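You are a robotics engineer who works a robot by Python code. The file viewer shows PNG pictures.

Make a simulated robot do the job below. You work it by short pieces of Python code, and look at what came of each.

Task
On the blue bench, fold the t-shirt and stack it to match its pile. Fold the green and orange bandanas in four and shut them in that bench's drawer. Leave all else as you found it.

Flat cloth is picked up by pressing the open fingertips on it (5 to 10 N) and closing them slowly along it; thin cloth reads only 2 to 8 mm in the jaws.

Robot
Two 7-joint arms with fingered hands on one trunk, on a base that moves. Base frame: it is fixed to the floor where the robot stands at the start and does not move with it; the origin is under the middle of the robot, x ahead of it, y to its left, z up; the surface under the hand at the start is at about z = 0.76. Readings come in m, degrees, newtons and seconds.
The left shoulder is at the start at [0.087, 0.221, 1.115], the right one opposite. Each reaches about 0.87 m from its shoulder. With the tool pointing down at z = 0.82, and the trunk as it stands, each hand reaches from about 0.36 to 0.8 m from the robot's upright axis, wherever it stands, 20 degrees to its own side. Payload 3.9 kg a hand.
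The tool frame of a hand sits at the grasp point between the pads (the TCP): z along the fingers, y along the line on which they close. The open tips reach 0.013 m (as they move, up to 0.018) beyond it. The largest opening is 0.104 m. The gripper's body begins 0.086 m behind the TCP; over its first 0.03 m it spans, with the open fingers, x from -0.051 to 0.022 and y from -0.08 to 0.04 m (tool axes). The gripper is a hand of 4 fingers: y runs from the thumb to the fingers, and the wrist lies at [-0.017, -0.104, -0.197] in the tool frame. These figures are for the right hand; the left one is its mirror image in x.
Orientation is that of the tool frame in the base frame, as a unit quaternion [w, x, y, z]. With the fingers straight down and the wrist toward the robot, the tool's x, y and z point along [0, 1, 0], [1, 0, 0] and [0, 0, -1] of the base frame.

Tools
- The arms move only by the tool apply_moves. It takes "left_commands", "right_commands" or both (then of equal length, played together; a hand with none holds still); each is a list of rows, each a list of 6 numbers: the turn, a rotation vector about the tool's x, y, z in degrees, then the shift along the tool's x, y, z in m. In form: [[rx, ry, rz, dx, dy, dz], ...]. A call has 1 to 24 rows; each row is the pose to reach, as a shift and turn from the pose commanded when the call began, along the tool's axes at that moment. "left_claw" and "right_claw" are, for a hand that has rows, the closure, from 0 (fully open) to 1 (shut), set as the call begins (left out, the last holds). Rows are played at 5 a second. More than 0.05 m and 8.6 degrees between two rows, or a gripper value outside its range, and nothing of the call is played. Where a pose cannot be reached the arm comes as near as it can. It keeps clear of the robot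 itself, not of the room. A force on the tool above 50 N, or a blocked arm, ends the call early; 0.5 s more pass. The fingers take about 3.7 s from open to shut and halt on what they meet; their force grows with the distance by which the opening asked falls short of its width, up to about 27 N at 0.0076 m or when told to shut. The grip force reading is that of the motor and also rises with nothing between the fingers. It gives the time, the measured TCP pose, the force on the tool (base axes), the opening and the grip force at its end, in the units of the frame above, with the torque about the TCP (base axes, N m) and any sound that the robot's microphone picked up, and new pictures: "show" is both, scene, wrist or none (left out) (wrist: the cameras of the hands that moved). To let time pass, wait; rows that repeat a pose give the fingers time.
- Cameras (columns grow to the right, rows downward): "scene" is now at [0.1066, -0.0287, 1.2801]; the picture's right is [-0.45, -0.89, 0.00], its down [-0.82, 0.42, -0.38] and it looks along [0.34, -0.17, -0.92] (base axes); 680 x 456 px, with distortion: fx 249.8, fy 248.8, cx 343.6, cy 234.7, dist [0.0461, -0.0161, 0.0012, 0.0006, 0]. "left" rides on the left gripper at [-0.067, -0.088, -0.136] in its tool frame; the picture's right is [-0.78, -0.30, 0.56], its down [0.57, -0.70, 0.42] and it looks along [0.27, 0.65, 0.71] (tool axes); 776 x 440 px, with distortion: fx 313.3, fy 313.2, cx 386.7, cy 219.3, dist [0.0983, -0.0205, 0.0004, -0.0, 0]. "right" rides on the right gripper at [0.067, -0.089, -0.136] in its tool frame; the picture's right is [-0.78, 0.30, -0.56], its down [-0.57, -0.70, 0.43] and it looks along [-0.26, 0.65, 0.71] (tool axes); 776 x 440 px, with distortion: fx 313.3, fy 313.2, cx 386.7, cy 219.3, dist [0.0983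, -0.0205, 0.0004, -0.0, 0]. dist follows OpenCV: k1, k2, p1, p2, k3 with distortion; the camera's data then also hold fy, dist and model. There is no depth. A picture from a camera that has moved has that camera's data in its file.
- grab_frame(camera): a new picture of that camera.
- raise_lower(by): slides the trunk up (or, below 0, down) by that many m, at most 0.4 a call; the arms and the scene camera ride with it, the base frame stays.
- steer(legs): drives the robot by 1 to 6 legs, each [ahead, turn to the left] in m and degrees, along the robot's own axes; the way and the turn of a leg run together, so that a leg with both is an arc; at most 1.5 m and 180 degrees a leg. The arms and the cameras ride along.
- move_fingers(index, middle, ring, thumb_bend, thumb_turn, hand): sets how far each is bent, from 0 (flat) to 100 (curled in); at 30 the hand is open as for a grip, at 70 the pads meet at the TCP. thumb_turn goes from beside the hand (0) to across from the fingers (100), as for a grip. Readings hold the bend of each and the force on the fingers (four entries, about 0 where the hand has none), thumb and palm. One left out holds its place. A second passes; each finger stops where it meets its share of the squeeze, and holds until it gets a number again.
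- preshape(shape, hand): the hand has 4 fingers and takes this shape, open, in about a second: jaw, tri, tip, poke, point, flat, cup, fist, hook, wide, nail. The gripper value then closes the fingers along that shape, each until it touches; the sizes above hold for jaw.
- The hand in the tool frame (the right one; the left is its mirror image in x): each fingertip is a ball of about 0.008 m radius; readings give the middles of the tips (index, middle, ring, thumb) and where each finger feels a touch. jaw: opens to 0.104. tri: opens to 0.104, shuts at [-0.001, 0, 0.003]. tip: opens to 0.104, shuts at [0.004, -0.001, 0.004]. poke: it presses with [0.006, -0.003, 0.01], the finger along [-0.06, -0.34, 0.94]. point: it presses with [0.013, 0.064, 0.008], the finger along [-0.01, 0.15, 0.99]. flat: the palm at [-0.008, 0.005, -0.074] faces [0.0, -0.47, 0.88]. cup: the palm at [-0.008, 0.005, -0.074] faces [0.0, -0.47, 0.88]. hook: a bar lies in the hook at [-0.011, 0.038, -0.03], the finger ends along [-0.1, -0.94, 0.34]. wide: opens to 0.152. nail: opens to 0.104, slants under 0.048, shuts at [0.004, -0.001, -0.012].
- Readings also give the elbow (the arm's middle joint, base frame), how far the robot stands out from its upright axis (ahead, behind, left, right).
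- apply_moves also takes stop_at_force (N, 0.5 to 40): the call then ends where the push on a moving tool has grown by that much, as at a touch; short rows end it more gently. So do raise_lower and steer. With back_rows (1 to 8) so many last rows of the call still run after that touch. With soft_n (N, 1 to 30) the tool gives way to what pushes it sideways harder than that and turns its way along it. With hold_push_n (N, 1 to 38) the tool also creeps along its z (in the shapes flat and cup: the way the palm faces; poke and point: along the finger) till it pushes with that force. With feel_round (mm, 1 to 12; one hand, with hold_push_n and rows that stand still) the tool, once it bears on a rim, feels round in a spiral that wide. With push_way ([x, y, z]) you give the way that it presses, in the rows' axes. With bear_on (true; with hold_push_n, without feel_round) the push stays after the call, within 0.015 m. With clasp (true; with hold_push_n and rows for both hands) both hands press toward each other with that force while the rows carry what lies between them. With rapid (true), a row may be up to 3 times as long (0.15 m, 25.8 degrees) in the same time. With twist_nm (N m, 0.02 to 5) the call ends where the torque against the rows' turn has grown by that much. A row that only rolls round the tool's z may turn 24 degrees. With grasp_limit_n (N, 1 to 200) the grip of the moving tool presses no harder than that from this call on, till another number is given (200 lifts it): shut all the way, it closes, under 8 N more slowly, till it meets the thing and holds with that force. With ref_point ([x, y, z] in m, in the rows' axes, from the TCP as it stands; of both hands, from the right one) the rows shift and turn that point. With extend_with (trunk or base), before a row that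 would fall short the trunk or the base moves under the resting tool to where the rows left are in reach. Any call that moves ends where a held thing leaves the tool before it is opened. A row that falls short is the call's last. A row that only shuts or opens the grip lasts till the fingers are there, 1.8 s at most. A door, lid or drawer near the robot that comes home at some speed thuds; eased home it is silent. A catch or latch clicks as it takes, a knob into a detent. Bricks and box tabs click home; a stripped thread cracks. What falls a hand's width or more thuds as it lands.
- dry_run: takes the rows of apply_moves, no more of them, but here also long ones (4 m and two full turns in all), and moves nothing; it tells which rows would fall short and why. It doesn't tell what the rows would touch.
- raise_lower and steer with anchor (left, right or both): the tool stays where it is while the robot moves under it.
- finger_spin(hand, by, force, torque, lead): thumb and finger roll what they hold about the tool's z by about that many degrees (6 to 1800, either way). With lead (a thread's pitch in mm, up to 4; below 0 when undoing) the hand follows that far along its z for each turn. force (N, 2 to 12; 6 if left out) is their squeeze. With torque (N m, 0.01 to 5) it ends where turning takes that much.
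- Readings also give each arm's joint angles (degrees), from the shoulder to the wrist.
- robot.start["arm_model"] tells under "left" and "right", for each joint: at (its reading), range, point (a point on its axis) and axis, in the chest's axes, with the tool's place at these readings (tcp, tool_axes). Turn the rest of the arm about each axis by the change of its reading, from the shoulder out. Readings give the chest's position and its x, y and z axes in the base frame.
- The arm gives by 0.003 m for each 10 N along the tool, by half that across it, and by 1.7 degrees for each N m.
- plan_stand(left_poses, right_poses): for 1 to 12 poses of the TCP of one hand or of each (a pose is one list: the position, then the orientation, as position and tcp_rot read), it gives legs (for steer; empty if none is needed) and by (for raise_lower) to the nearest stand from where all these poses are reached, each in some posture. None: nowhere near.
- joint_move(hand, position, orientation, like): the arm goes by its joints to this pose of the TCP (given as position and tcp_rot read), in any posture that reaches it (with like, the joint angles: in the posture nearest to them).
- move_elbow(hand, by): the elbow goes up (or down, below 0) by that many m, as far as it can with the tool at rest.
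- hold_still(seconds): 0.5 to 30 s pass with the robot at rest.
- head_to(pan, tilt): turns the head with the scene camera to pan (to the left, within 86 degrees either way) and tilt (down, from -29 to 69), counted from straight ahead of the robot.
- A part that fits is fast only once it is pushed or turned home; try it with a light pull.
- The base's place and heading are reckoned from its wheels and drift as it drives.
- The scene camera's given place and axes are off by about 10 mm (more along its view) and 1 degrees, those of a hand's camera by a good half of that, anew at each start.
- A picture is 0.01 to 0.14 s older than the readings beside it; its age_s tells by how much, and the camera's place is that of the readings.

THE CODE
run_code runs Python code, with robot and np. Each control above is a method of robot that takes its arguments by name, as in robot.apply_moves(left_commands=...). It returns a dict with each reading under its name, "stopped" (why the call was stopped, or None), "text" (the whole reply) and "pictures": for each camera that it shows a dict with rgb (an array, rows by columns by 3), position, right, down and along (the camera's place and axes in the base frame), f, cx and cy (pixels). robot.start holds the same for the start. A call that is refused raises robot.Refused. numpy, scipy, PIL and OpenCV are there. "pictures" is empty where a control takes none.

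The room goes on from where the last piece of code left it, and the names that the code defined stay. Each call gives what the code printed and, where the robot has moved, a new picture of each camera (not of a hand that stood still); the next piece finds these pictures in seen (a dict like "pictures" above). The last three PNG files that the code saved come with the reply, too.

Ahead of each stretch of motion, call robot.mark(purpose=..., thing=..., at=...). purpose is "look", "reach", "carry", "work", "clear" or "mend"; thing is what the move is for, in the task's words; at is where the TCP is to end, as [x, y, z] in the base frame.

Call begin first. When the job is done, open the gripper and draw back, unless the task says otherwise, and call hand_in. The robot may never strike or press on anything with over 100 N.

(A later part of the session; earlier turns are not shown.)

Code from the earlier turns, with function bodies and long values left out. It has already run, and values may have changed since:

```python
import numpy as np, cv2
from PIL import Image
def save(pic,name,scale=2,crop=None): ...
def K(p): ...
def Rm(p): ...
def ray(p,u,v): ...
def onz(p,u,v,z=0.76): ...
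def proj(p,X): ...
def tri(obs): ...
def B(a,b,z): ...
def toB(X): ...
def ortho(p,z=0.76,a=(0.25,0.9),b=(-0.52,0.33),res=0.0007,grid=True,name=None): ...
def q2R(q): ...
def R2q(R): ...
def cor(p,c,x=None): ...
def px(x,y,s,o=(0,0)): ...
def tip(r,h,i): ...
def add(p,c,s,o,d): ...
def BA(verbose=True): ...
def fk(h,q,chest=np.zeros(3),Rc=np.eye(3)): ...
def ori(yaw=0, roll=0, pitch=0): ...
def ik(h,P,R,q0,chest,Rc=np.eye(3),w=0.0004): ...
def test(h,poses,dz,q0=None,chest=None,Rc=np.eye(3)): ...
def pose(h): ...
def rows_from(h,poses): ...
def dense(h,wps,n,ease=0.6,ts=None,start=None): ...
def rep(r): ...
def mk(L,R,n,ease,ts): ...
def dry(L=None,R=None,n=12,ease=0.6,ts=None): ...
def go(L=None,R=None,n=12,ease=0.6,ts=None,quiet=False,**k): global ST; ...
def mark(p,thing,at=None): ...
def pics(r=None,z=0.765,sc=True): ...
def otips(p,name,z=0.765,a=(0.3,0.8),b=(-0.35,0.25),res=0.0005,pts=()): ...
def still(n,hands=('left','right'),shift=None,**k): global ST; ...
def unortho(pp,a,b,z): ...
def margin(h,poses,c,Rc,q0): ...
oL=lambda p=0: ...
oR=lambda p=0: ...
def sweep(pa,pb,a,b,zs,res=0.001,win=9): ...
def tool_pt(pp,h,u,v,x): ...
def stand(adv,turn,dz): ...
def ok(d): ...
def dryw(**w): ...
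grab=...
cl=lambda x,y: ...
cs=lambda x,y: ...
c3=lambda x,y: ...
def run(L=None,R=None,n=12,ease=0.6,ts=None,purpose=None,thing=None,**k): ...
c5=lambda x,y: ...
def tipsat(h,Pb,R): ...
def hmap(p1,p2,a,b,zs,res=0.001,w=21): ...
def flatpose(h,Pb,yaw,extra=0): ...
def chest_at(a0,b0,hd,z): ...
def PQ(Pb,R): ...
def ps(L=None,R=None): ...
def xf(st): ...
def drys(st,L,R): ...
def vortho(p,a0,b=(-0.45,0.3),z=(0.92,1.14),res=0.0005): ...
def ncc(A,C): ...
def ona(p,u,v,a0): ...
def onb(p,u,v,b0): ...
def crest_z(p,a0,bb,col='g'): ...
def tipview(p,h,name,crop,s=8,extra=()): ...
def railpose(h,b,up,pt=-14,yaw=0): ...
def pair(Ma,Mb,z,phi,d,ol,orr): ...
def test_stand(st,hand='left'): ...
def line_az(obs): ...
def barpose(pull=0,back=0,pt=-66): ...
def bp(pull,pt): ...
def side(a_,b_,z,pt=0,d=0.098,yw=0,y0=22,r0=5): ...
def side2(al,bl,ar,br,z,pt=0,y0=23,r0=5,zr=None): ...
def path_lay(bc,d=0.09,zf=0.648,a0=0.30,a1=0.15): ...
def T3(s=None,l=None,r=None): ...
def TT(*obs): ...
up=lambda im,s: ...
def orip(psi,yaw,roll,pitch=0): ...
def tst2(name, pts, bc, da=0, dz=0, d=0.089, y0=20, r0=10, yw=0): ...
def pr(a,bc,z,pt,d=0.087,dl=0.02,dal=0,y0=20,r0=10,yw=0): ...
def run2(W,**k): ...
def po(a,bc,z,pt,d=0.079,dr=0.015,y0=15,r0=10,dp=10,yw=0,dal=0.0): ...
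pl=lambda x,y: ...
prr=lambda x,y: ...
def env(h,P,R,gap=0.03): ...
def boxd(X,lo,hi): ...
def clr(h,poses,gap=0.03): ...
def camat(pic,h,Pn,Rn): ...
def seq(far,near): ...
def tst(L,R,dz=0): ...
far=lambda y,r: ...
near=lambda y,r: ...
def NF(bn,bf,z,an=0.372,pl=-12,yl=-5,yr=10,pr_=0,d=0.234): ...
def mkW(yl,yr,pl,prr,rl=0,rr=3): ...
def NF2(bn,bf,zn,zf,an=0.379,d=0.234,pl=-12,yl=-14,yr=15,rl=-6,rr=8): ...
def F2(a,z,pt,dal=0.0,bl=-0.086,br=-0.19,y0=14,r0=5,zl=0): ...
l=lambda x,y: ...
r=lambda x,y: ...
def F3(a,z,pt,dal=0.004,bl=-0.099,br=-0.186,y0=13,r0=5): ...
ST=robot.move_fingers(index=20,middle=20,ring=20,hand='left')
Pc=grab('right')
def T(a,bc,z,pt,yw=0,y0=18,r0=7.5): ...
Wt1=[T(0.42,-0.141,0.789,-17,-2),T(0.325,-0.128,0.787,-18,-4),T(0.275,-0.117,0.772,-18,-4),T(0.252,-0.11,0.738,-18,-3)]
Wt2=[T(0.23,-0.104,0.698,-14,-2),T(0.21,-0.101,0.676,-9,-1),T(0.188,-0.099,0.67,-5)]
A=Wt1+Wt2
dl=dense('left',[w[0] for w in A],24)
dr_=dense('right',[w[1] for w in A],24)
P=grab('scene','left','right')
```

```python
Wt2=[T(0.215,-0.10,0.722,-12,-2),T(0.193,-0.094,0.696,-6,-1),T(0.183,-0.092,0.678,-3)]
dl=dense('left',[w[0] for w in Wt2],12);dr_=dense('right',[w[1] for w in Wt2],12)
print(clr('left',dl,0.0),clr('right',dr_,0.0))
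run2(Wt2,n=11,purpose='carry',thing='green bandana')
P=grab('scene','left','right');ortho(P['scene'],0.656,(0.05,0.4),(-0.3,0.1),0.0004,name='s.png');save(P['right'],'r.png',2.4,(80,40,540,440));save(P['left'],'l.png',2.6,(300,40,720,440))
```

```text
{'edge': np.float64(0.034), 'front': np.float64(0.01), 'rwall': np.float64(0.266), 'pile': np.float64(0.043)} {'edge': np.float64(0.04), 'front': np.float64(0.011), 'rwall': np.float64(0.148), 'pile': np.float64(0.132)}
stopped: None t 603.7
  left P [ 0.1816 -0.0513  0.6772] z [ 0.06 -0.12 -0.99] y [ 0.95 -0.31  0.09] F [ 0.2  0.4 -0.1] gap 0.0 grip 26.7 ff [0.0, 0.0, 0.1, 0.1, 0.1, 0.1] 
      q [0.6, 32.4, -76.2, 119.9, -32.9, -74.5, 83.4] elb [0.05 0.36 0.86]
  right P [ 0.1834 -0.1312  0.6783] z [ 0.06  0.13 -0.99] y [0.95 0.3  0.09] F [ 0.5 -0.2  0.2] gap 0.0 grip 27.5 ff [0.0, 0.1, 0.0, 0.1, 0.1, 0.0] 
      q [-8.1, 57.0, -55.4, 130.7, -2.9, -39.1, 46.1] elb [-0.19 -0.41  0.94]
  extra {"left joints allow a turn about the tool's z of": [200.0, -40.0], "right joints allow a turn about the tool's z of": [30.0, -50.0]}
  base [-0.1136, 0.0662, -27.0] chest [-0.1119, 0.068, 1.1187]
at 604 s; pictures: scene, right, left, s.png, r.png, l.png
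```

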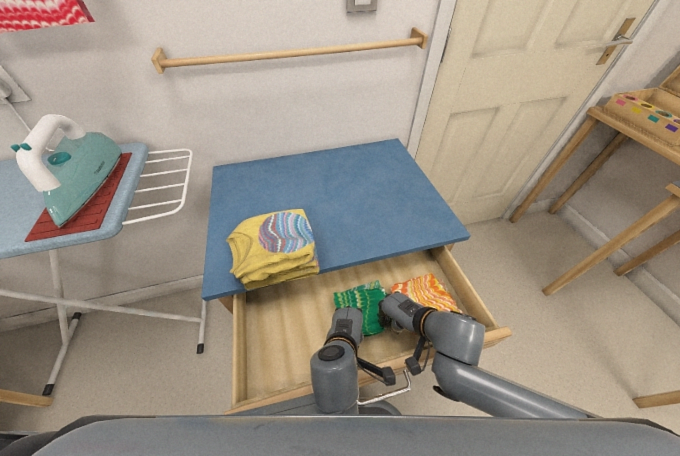

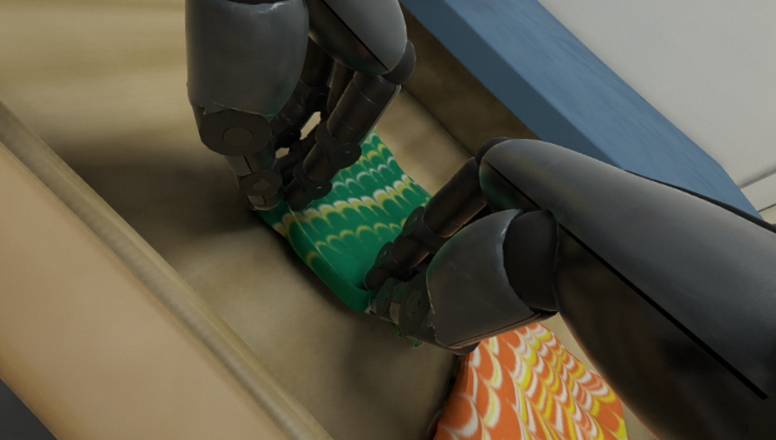

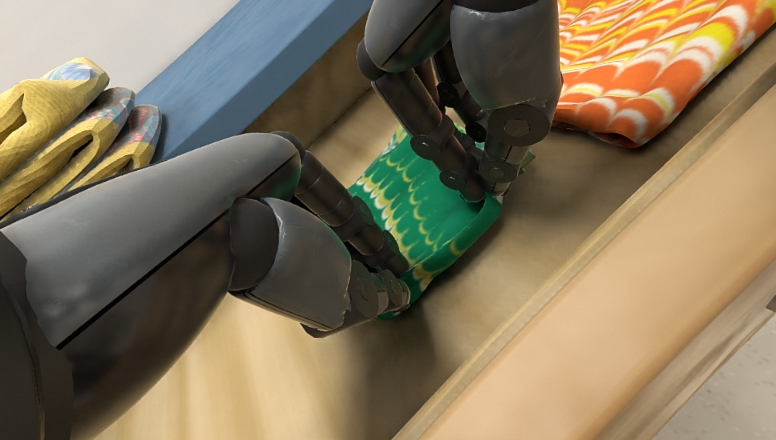

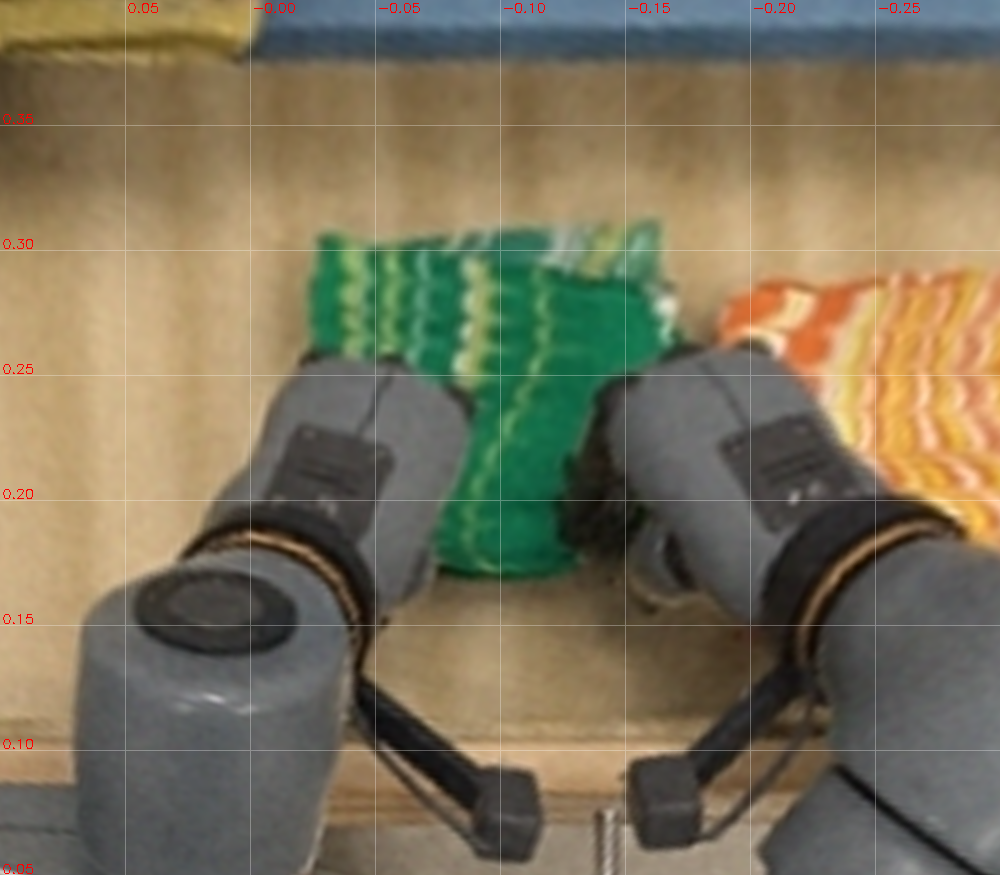

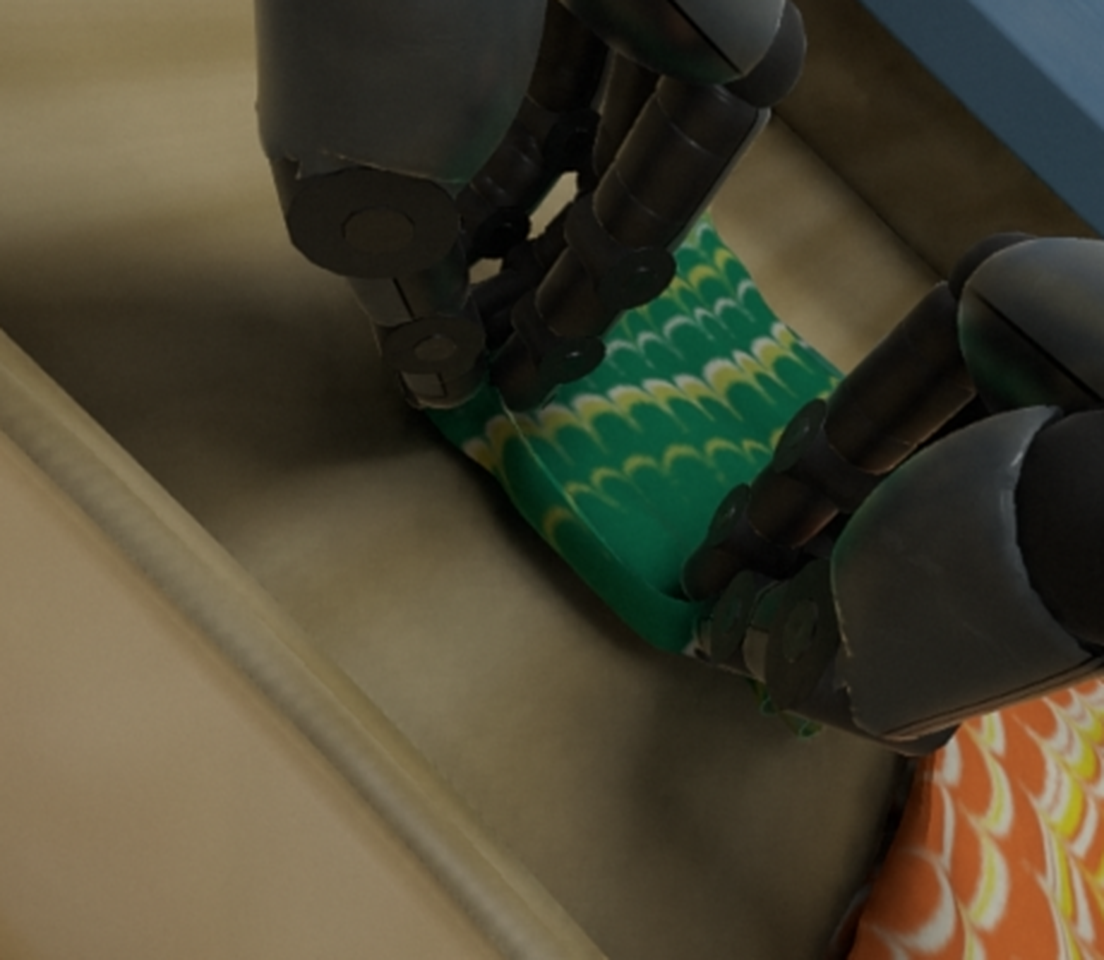

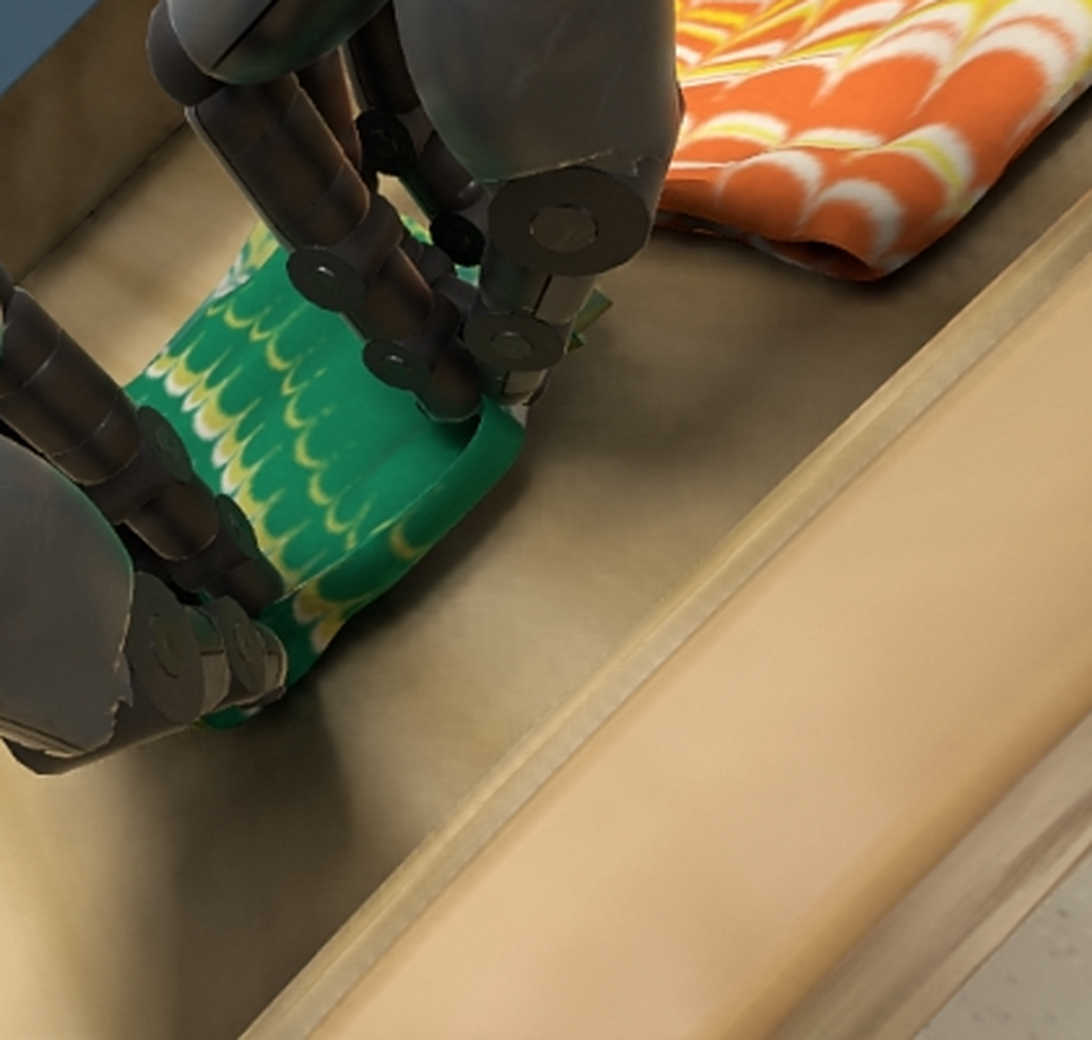

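```python
mark('clear','green bandana',B(0.182,-0.092,0.672))
still(5,shift={'left':B(0.0,0,-0.005),'right':B(0.0,0,-0.006)},_m=2,left_claw=0.77,right_claw=0.77)
L=[(B(0.187,-0.048,0.715),ori(-18,-7,-3)),(B(0.215,-0.015,0.765),ori(-18,-5,-3)),(B(0.245,0.03,0.80),ori(-20,-3,-3))]
R=[(B(0.189,-0.135,0.715),ori(18,7,-3)),(B(0.215,-0.175,0.765),ori(15,5,-3)),(B(0.245,-0.22,0.80),ori(12,3,-3))]
print(clr('left',dense('left',L,12),0.025),clr('right',dense('right',R,12),0.025))
run(L,R,n=12,purpose='clear',thing='green bandana')
P=grab('scene','left','right');ortho(P['scene'],0.658,(0.05,0.4),(-0.38,0.08),0.0004,name='s.png')
a=ortho(P['left'],0.658,(0.12,0.36),(-0.22,0.04),0.0004);b=ortho(P['right'],0.658,(0.12,0.36),(-0.22,0.04),0.0004)
Image.fromarray(np.hstack([a,b])).save('o.png')
```

```text
stopped: None t 604.8
  left P [ 0.1815 -0.0513  0.6726] z [ 0.06 -0.12 -0.99] y [ 0.95 -0.31  0.09] F [ 0.2  0.4 -0.4] gap 0.0252 grip 0.0 ff [0.1, 0.0, 0.1, 0.0, 0.0, 0.0] 
      q [0.5, 32.4, -76.2, 119.2, -33.2, -73.8, 83.8] elb [0.05 0.36 0.86]
  right P [ 0.1835 -0.1312  0.6729] z [ 0.06  0.13 -0.99] y [0.95 0.3  0.09] F [0.2 0.1 0. ] gap 0.0249 grip 0.0 ff [0.1, 0.0, 0.0, 0.0, 0.1, 0.0] 
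      q [-8.2, 56.5, -55.5, 129.6, -3.3, -38.5, 46.0] elb [-0.19 -0.4   0.94]
  extra {'left_mean force': [0.3, 0.33, -0.29], 'right_mean force': [0.31, 0.06, 0.02], "left joints allow a turn about the tool's z of": [200.0, -40.0], "right joints allow a turn about the tool's z of": [30.0, -50.0]}
  base [-0.1136, 0.0662, -27.0] chest [-0.1119, 0.068, 1.1187]
{'edge': np.float64(0.047), 'front': np.float64(0.01), 'rwall': np.float64(0.275), 'pile': np.float64(0.013)} {'edge': np.float64(0.051), 'front': np.float64(0.013), 'rwall': np.float64(0.115), 'pile': np.float64(0.135)}
stopped: None t 607.9
  left P [0.2457 0.03   0.799 ] z [ 0.04 -0.05 -1.  ] y [ 0.94 -0.34  0.06] F [-0.1  0.3 -0.3] gap 0.0244 grip 0.1 ff [0.1, 0.0, 0.1, 0.1, 0.1, 0.0] 
      q [-11.1, 32.0, -51.3, 143.9, -19.0, -83.8, 49.9] elb [-0.    0.38  0.86]
  right P [ 0.2461 -0.22    0.7994] z [ 0.05  0.06 -1.  ] y [0.98 0.21 0.06] F [ 0.6 -0.2  0.2] gap 0.0246 grip 0.1 ff [0.0, 0.0, 0.0, 0.0, 0.0, 0.1] 
      q [4.6, 75.8, -40.4, 142.3, 25.5, -48.5, 48.2] elb [-0.15 -0.47  1.03]
  extra {"left joints allow a turn about the tool's z of": [0.0, -60.0], "right joints allow a turn about the tool's z of": [90.0, -230.0]}
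  base [-0.1136, 0.0662, -27.0] chest [-0.1117, 0.0679, 1.1182]
at 608 s; pictures: scene, right, left, s.png, o.png
```

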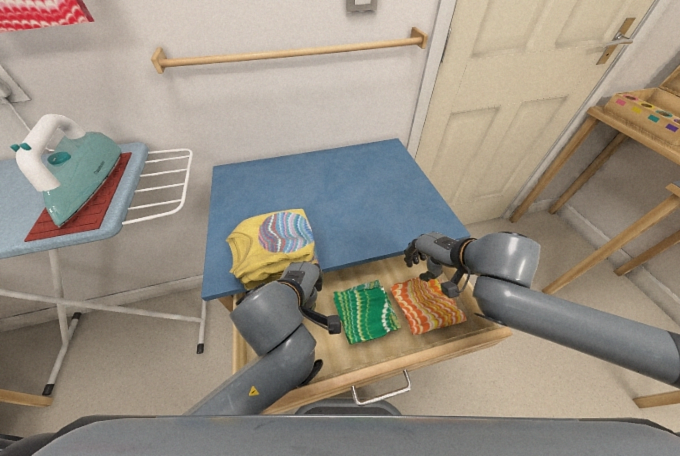

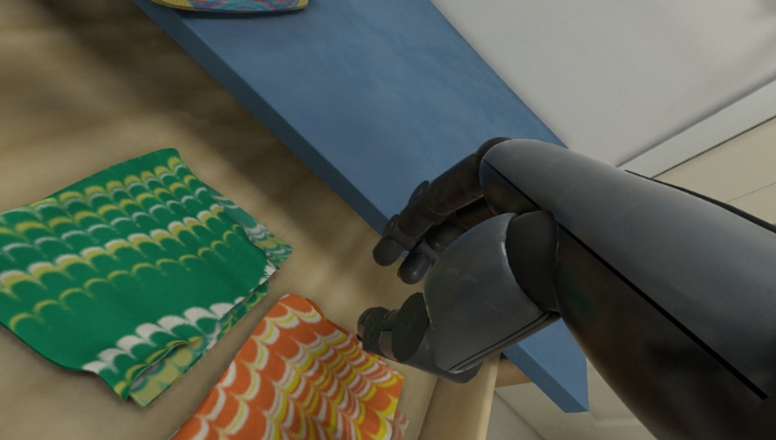

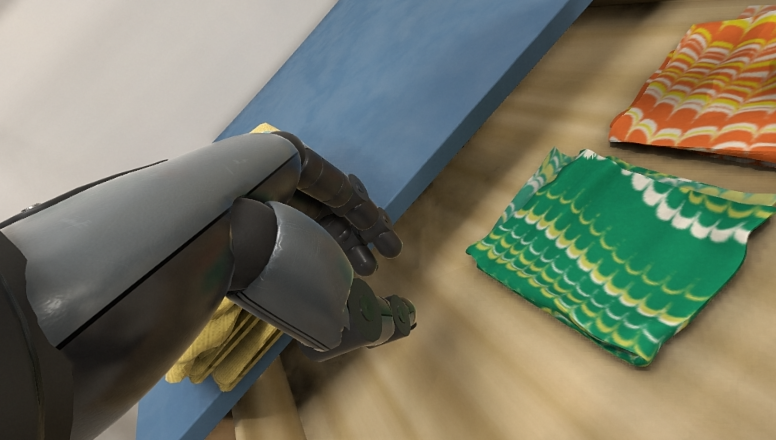

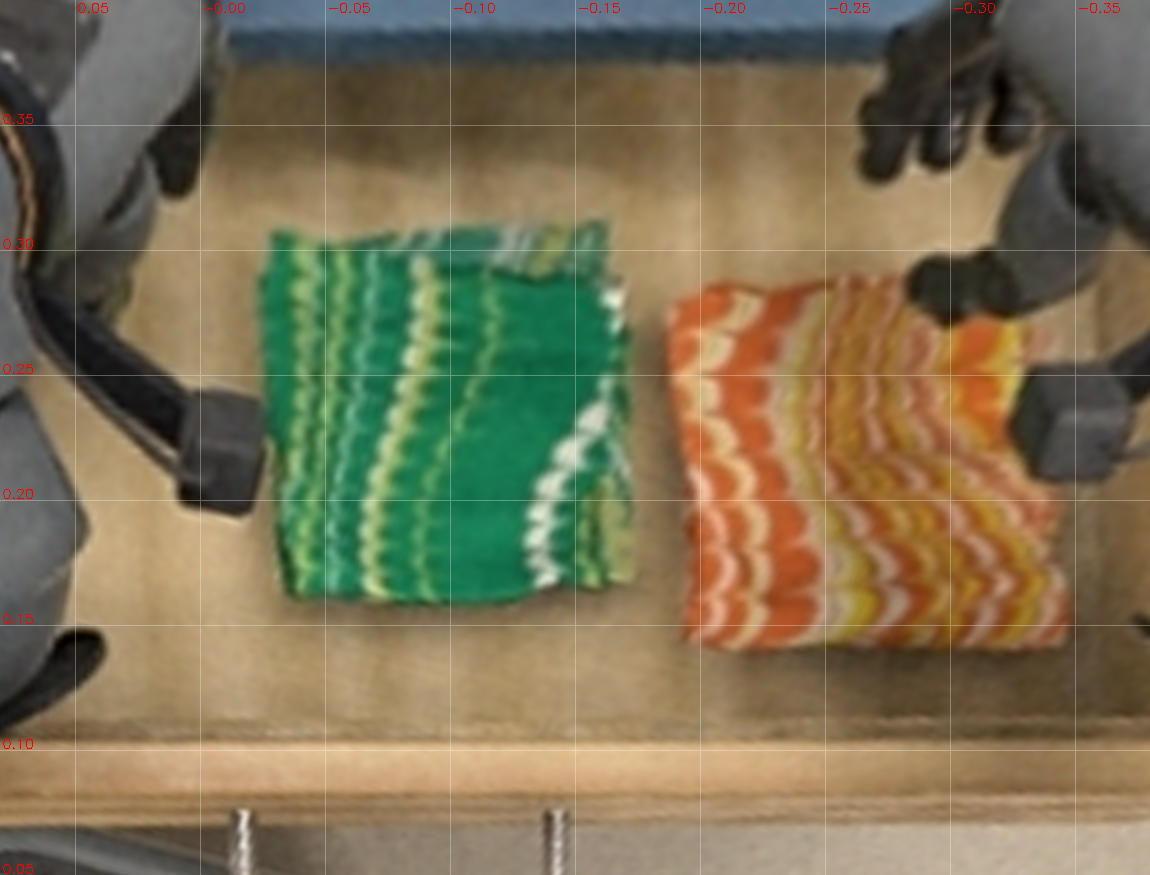

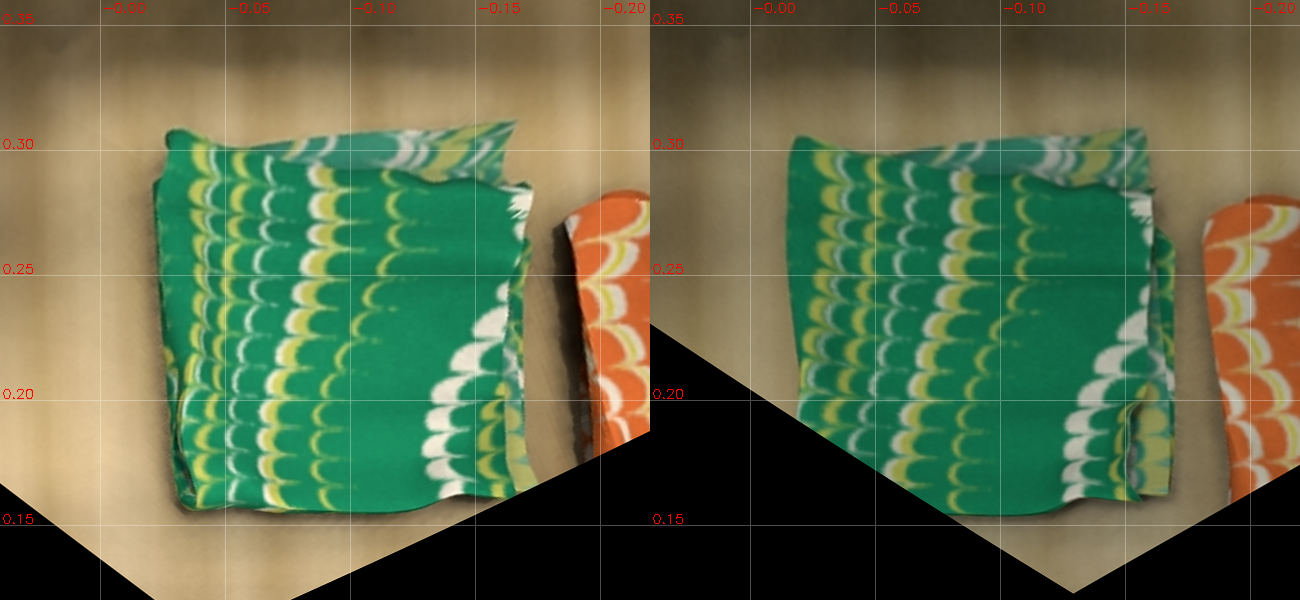

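```python
hd=np.array(ST['chest axes'][0]);hd[2]=0;hd/=np.linalg.norm(hd)
print(toB(hd))
for back in (0.1,0.15,0.2,0.25):
    for p0,y0 in ((-30,20),(-45,20),(-45,35)):
        sh=hd*back
        R=[(B(0.02,-0.19,0.775),ori(y0,0,p0)),(B(0.025,-0.18,0.68),ori(y0,0,p0)),(B(0.15,-0.18,0.675),ori(y0*.7,0,(p0-60)/2)),(B(0.33,-0.18,0.672),ori(y0*.3,0,-60))]
        R=[(p+sh,r) for p,r in R]
        d=robot.dry_run(right_commands=rows_from('right',R))
        print(back,p0,y0,d['text'].split('\n')[0][:170])
print(ST['stands out'])
```

```text
[ 0.9655 -0.2606  0.    ]
0.1 -30 20 every row is in reach
0.1 -45 20 every row is in reach
0.1 -45 35 every row is in reach
0.15 -30 20 every row is in reach
0.15 -45 20 every row is in reach
0.15 -45 35 every row is in reach
0.2 -30 20 every row is in reach
0.2 -45 20 every row is in reach
0.2 -45 35 every row is in reach
0.25 -30 20 every row is in reach
0.25 -45 20 every row is in reach
0.25 -45 35 every row is in reach
[0.5, 0.24, 0.43, 0.57]
at 608 s; pictures: scene
```

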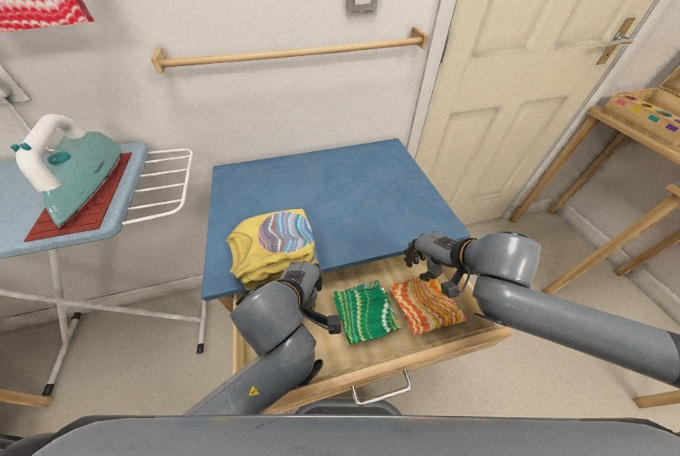

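```python
mark('reach','drawer',B(0.035,-0.185,0.68))
ST=robot.steer(legs=[[-0.11,0]]);rep(ST)
R=[(B(0.07,-0.195,0.795),ori(16,0,-15)),(B(0.02,-0.195,0.765),ori(20,0,-28)),(B(0.015,-0.19,0.71),ori(20,0,-35)),(B(0.028,-0.188,0.682),ori(20,0,-38))]
D=dense('right',R,18);print(clr('right',D,0.02));dryw(right=D)
P=grab('scene');ortho(P['scene'],0.728,(-0.05,0.4),(-0.42,0.28),0.0007,name='s.png')
```

```text
stopped: None t 609.4
  left P [0.1345 0.0605 0.7996] z [ 0.05 -0.06 -1.  ] y [ 0.94 -0.34  0.06] F [ 0.   0.4 -0.1] gap 0.0244 grip 0.0 ff [0.0, 0.1, 0.0, 0.1, 0.0, 0.0] 
      q [-11.0, 32.1, -51.5, 143.8, -19.1, -83.8, 50.1] elb [-0.11  0.41  0.86]
  right P [ 0.135  -0.1889  0.7998] z [ 0.05  0.06 -1.  ] y [0.98 0.21 0.06] F [ 0.6 -0.2  0.1] gap 0.0246 grip 0.2 ff [0.0, 0.1, 0.0, 0.0, 0.0, 0.0] 
      q [4.6, 75.7, -40.4, 142.3, 25.4, -48.5, 48.3] elb [-0.26 -0.44  1.03]
  base [-0.2101, 0.1219, -26.6] chest [-0.2148, 0.1202, 1.1186]
{'edge': np.float64(0.155), 'front': np.float64(0.002), 'rwall': np.float64(0.131), 'pile': np.float64(0.217)}
every row is in reach
at 609 s; pictures: scene, right, left, s.png
```

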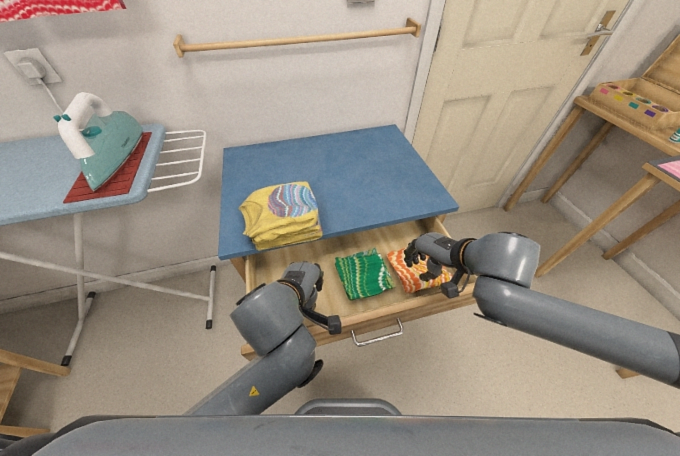

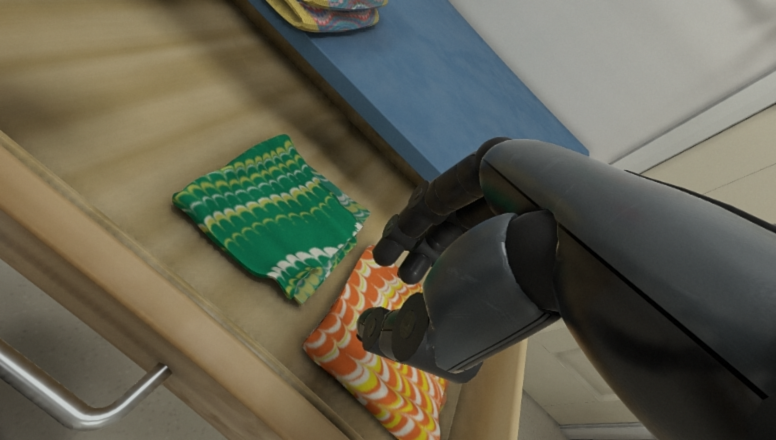

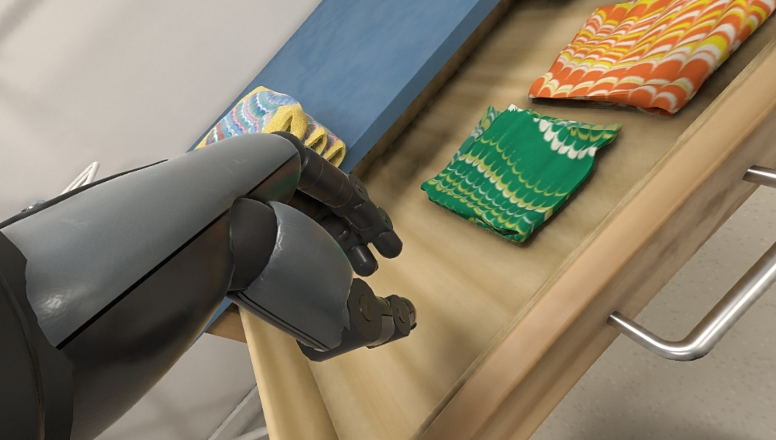

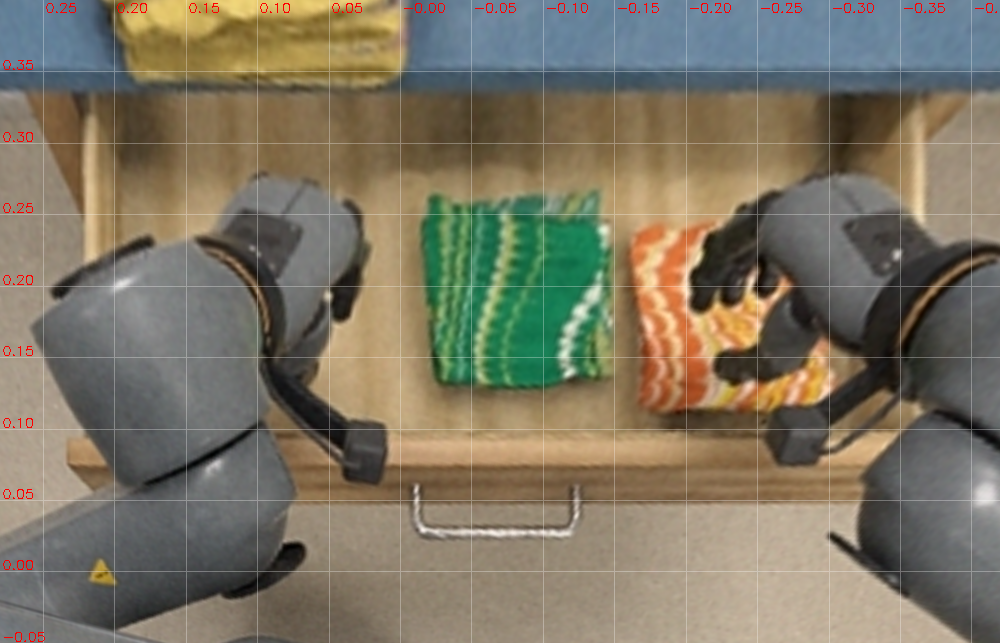

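```python
import inspect
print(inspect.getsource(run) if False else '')
p=grab('scene','left','right')
print(type(p))
print(pose('left'),pose('right'))
print(toB(pose('right')[0]) if isinstance(pose('right'),tuple) else None)
try:
    for k in p: save(p[k],k+'_now')
except Exception as e:
    print('err',e)
print(R)
```

```text
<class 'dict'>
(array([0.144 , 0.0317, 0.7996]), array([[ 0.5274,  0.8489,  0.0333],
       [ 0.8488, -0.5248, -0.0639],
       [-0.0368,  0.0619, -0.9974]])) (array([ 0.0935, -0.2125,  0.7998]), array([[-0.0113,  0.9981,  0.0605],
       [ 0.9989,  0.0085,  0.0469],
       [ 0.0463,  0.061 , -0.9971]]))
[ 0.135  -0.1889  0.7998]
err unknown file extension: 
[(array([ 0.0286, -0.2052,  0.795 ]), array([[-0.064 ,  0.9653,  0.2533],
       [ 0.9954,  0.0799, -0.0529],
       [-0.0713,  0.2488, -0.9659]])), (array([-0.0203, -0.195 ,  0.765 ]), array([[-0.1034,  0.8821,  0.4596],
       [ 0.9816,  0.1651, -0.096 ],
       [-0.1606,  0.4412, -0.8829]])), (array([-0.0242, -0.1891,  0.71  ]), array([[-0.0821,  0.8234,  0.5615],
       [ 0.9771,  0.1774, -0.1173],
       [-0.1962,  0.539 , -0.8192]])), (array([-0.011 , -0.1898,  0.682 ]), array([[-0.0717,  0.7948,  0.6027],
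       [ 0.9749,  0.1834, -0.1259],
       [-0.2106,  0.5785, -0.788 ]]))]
at 609 s; pictures: none, as the robot has not moved
```

```python
for k in p: save(p[k],k+'_now.png',1.5)
import inspect
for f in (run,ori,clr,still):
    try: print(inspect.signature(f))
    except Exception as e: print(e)
```

```text
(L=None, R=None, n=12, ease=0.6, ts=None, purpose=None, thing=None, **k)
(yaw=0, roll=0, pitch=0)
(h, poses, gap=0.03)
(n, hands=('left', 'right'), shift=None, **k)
at 609 s; pictures: scene_now.png, left_now.png, right_now.png
```

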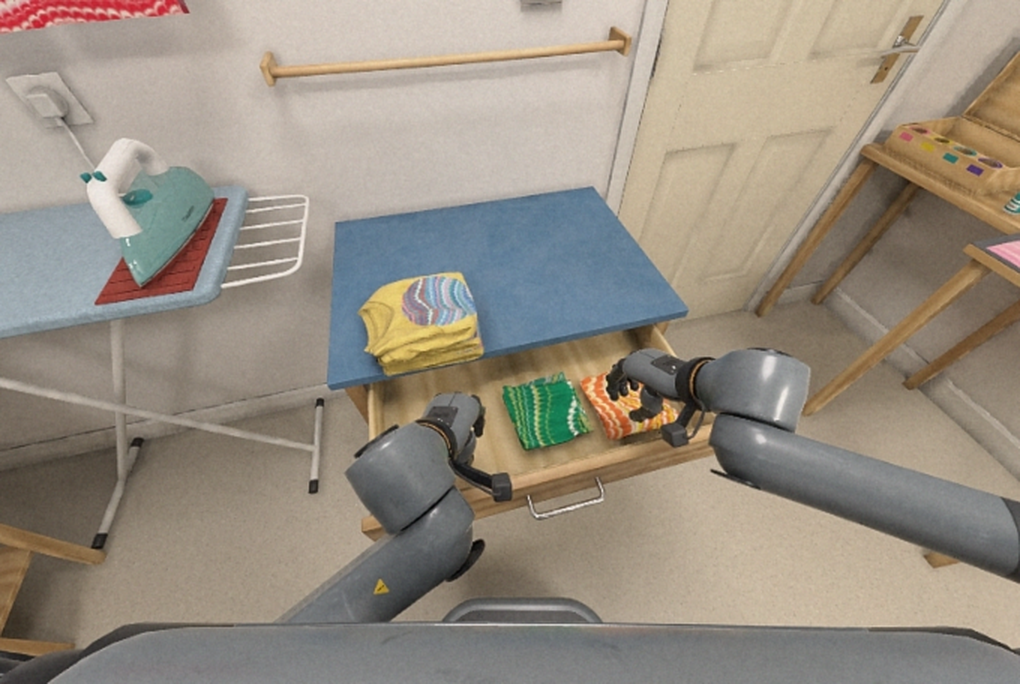

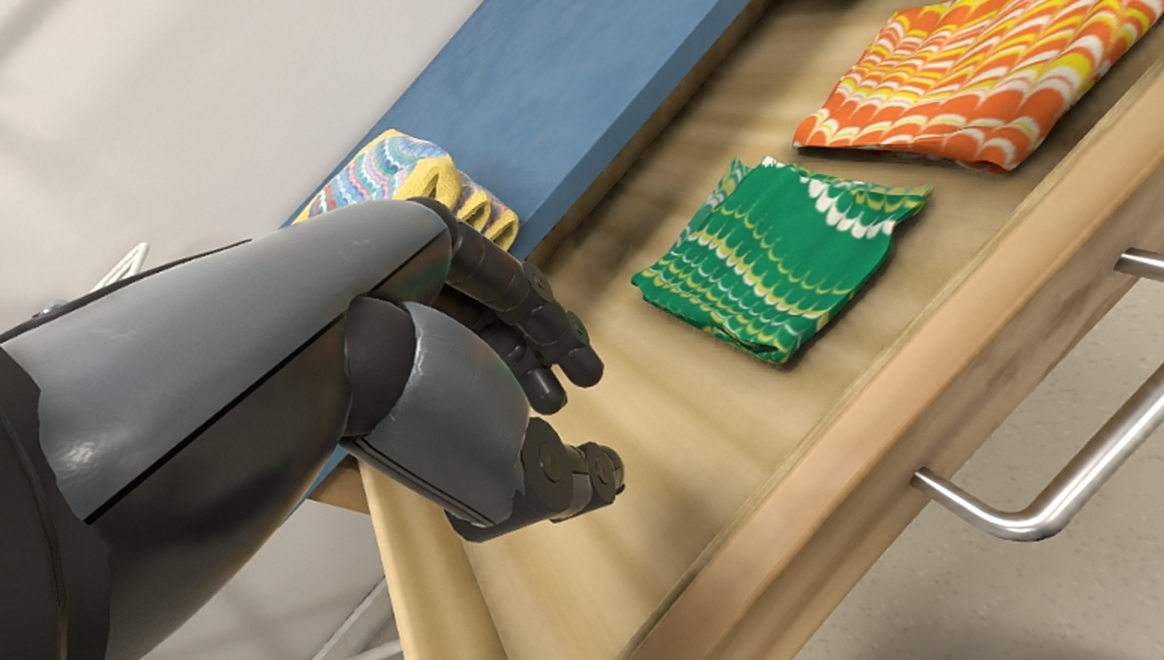

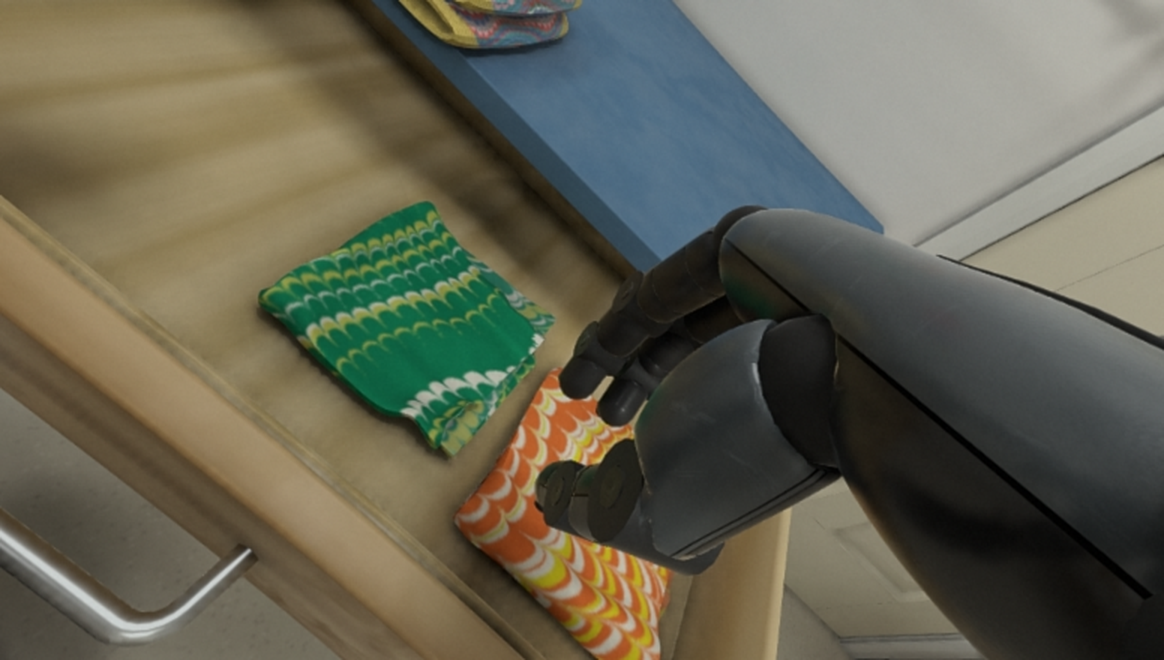

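```python
r=run(None,R,n=18,purpose='reach',thing='drawer',right_claw=1.0)
print(r['text'] if isinstance(r,dict) else r)
print(toB(pose('right')[0]))
```

```text
stopped: None t 613.4
  left P [0.1354 0.0602 0.799 ] z [ 0.05 -0.06 -1.  ] y [ 0.94 -0.34  0.06] F [-0.1  0.4 -0.3] gap 0.0244 grip 0.1 ff [0.1, 0.0, 0.0, 0.0, 0.1, 0.0] 
      q [-10.9, 32.0, -51.4, 143.9, -19.1, -83.9, 50.0] elb [-0.11  0.41  0.86]
  right P [ 0.0293 -0.188   0.6817] z [ 0.62 -0.   -0.79] y [0.74 0.34 0.58] F [ 0.5 -0.1  0.2] gap 0.0 grip 3.1 ff [0.1, 0.0, 0.1, 0.1, 0.0, 0.1] 
      q [24.3, 79.2, -103.5, 113.6, -90.8, -58.6, 134.0] elb [-0.23 -0.44  1.05]
  extra {"right joints allow a turn about the tool's z of": [190.0, -120.0]}
  base [-0.2102, 0.1219, -26.6] chest [-0.2139, 0.1197, 1.1176]
True
[ 0.0293 -0.188   0.6817]
at 613 s; pictures: scene, right
```

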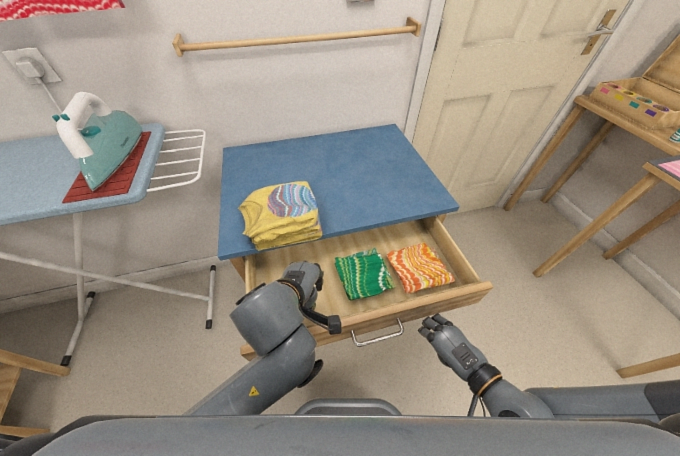

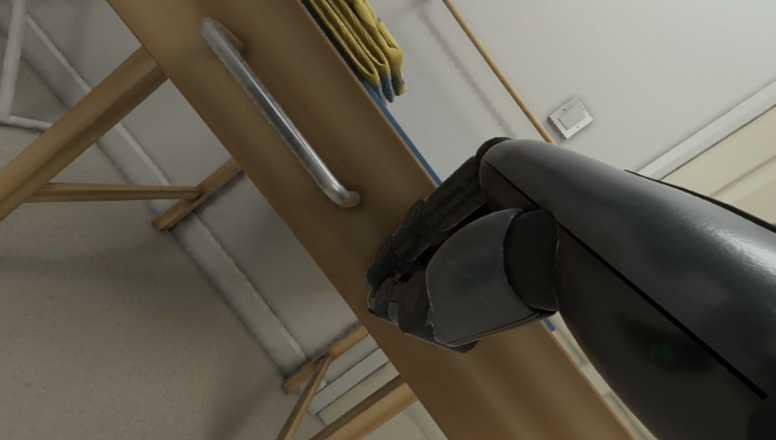

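```python
R=[(B(0.06,-0.186,0.680),ori(19,0,-41)),(B(0.15,-0.18,0.676),ori(14,0,-50)),(B(0.298,-0.18,0.672),ori(6,0,-63))]
print(dryw(right=R+[(B(0.335,-0.18,0.672),ori(6,0,-63))]))
try: print(clr('right',[(B(0.33,-0.18,0.672),ori(6,0,-63))],gap=0.0))
except Exception as e: print(e)
# where does the panel lie in the right picture?
import cv2
pic=seen['right']
def proj(pic,X):
    X=np.atleast_2d(X)-np.array(pic['position'])
    C=np.stack([X@np.array(pic['right']),X@np.array(pic['down']),X@np.array(pic['along'])],1)
    K=np.array([[pic['f'],0,pic['cx']],[0,pic.get('fy',pic['f']),pic['cy']],[0,0,1]])
    return cv2.projectPoints(C.astype(float),np.zeros(3),np.zeros(3),K,np.array(pic.get('dist',[0.0983,-0.0205,0.0004,0,0]),float))[0][:,0]
for z in (0.728,0.684,0.66,0.64,0.62):
    print(z,proj(pic,[B(0.07,b,z) for b in (-0.017,-0.135,-0.188)]).round())
```

```text
every row is in reach
True
{'edge': np.float64(0.009), 'front': np.float64(0.085), 'rwall': np.float64(0.121), 'pile': np.float64(0.154)}
0.728 [[283.   6.]
 [401. 158.]
 [451. 222.]]
0.684 [[232.  55.]
 [350. 201.]
 [399. 262.]]
0.66 [[206.  81.]
 [323. 223.]
 [372. 283.]]
0.64 [[184. 101.]
 [301. 240.]
 [350. 300.]]
0.62 [[162. 121.]
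 [280. 258.]
 [328. 317.]]
at 613 s; pictures: scene
```

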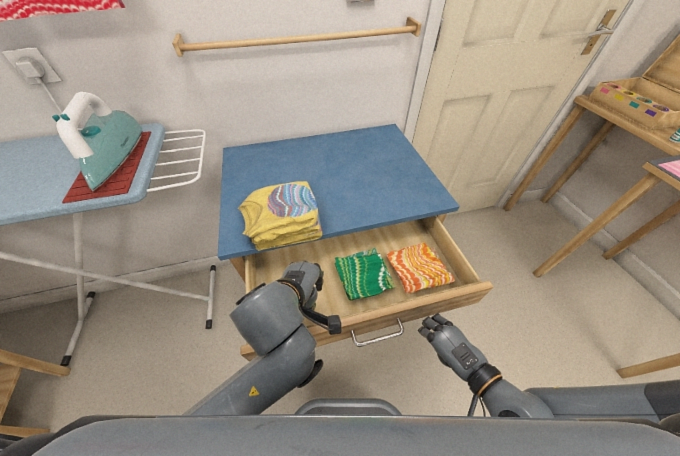

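```python
R=[(B(0.06,-0.186,0.680),ori(19,0,-41)),(B(0.15,-0.18,0.675),ori(14,0,-52)),(B(0.298,-0.18,0.669),ori(6,0,-68))]
ok=dryw(right=R+[(B(0.335,-0.18,0.669),ori(6,0,-68))])
print(clr('right',[(B(0.33,-0.18,0.669),ori(6,0,-68))],gap=0.0))
if ok:
    r=run(None,R,n=20,purpose='work',thing='drawer')
```

```text
every row is in reach
{'edge': np.float64(0.014), 'front': np.float64(0.088), 'rwall': np.float64(0.121), 'pile': np.float64(0.156)}
Traceback (most recent call last):
  File "code251", line 5, in <module>
    r=run(None,R,n=20,purpose='work',thing='drawer')
  File "code61", line 3, in run
    if not ok(d):
           ~~^^^
TypeError: 'bool' object is not callable
at 613 s; pictures: scene
```

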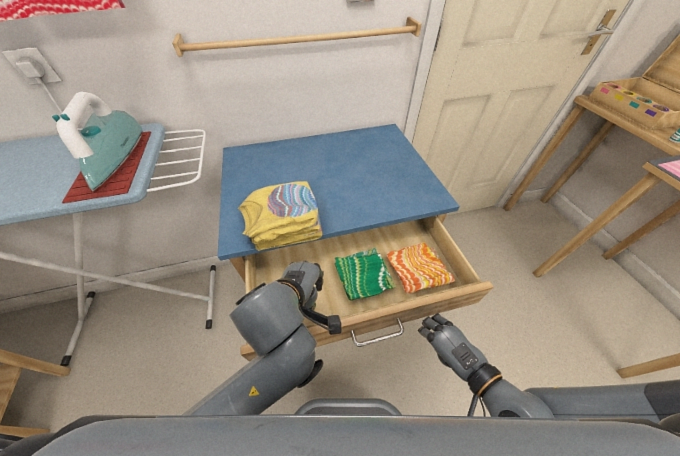

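```python
import dis
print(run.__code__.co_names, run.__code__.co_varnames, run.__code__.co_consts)
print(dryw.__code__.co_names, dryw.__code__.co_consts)
dis.dis(run)
```

```text
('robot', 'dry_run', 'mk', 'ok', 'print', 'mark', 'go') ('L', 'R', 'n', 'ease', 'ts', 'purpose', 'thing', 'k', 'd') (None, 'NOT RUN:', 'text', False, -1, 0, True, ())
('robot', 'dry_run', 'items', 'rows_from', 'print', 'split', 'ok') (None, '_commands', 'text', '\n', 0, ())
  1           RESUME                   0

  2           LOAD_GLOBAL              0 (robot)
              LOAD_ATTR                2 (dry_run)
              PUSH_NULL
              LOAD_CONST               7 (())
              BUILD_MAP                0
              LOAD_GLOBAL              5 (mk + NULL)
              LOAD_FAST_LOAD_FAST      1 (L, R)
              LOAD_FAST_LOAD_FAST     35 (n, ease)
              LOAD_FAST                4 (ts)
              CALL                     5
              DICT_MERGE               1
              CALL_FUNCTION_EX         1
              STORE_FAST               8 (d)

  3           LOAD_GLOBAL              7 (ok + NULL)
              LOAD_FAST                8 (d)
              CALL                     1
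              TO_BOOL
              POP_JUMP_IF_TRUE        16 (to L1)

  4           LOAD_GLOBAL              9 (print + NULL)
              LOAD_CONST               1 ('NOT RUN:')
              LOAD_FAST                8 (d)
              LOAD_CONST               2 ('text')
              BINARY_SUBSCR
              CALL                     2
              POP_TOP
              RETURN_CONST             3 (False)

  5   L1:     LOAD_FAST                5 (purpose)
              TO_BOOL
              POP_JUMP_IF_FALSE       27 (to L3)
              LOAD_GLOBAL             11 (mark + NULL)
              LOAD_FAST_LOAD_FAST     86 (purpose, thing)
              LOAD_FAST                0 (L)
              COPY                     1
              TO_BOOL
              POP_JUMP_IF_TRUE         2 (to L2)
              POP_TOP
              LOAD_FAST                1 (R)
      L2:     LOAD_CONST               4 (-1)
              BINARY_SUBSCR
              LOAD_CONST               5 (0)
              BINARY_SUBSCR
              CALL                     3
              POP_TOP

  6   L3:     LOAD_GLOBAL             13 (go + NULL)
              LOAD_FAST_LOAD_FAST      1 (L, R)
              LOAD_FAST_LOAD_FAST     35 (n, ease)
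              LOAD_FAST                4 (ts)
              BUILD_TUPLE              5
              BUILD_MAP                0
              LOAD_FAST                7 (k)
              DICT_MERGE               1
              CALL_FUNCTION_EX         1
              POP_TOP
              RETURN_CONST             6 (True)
at 613 s; pictures: none, as the robot has not moved
```

```python
def ok(d): return 'every row is in reach' in d['text']
r=run(None,R,n=20,purpose='work',thing='drawer')
```

```text
stopped: None t 617.8
  left P [0.1346 0.0607 0.7993] z [ 0.05 -0.06 -1.  ] y [ 0.94 -0.34  0.06] F [ 0.   0.3 -0.2] gap 0.0244 grip 0.0 ff [0.0, 0.0, 0.1, 0.0, 0.0, 0.1] 
      q [-11.0, 32.1, -51.5, 143.8, -19.2, -83.7, 50.1] elb [-0.11  0.41  0.86]
  right P [ 0.2946 -0.1782  0.6703] z [ 0.93  0.   -0.37] y [0.37 0.1  0.92] F [-6.5  2.1  1. ] gap 0.0 grip 3.1 ff [9.5, 0.1, 0.0, 0.0, 0.0, 0.0] 
      q [32.6, 36.5, -88.5, 58.0, -93.4, -71.2, 159.6] elb [-0.1  -0.33  0.92]
  extra {'right_touch': [[0.0022, 0.0018, 0.0085], None, None, None], "right joints allow a turn about the tool's z of": [30.0, -300.0]}
  base [-0.2102, 0.1219, -26.6] chest [-0.2146, 0.1204, 1.1187]
at 618 s; pictures: scene, right
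```

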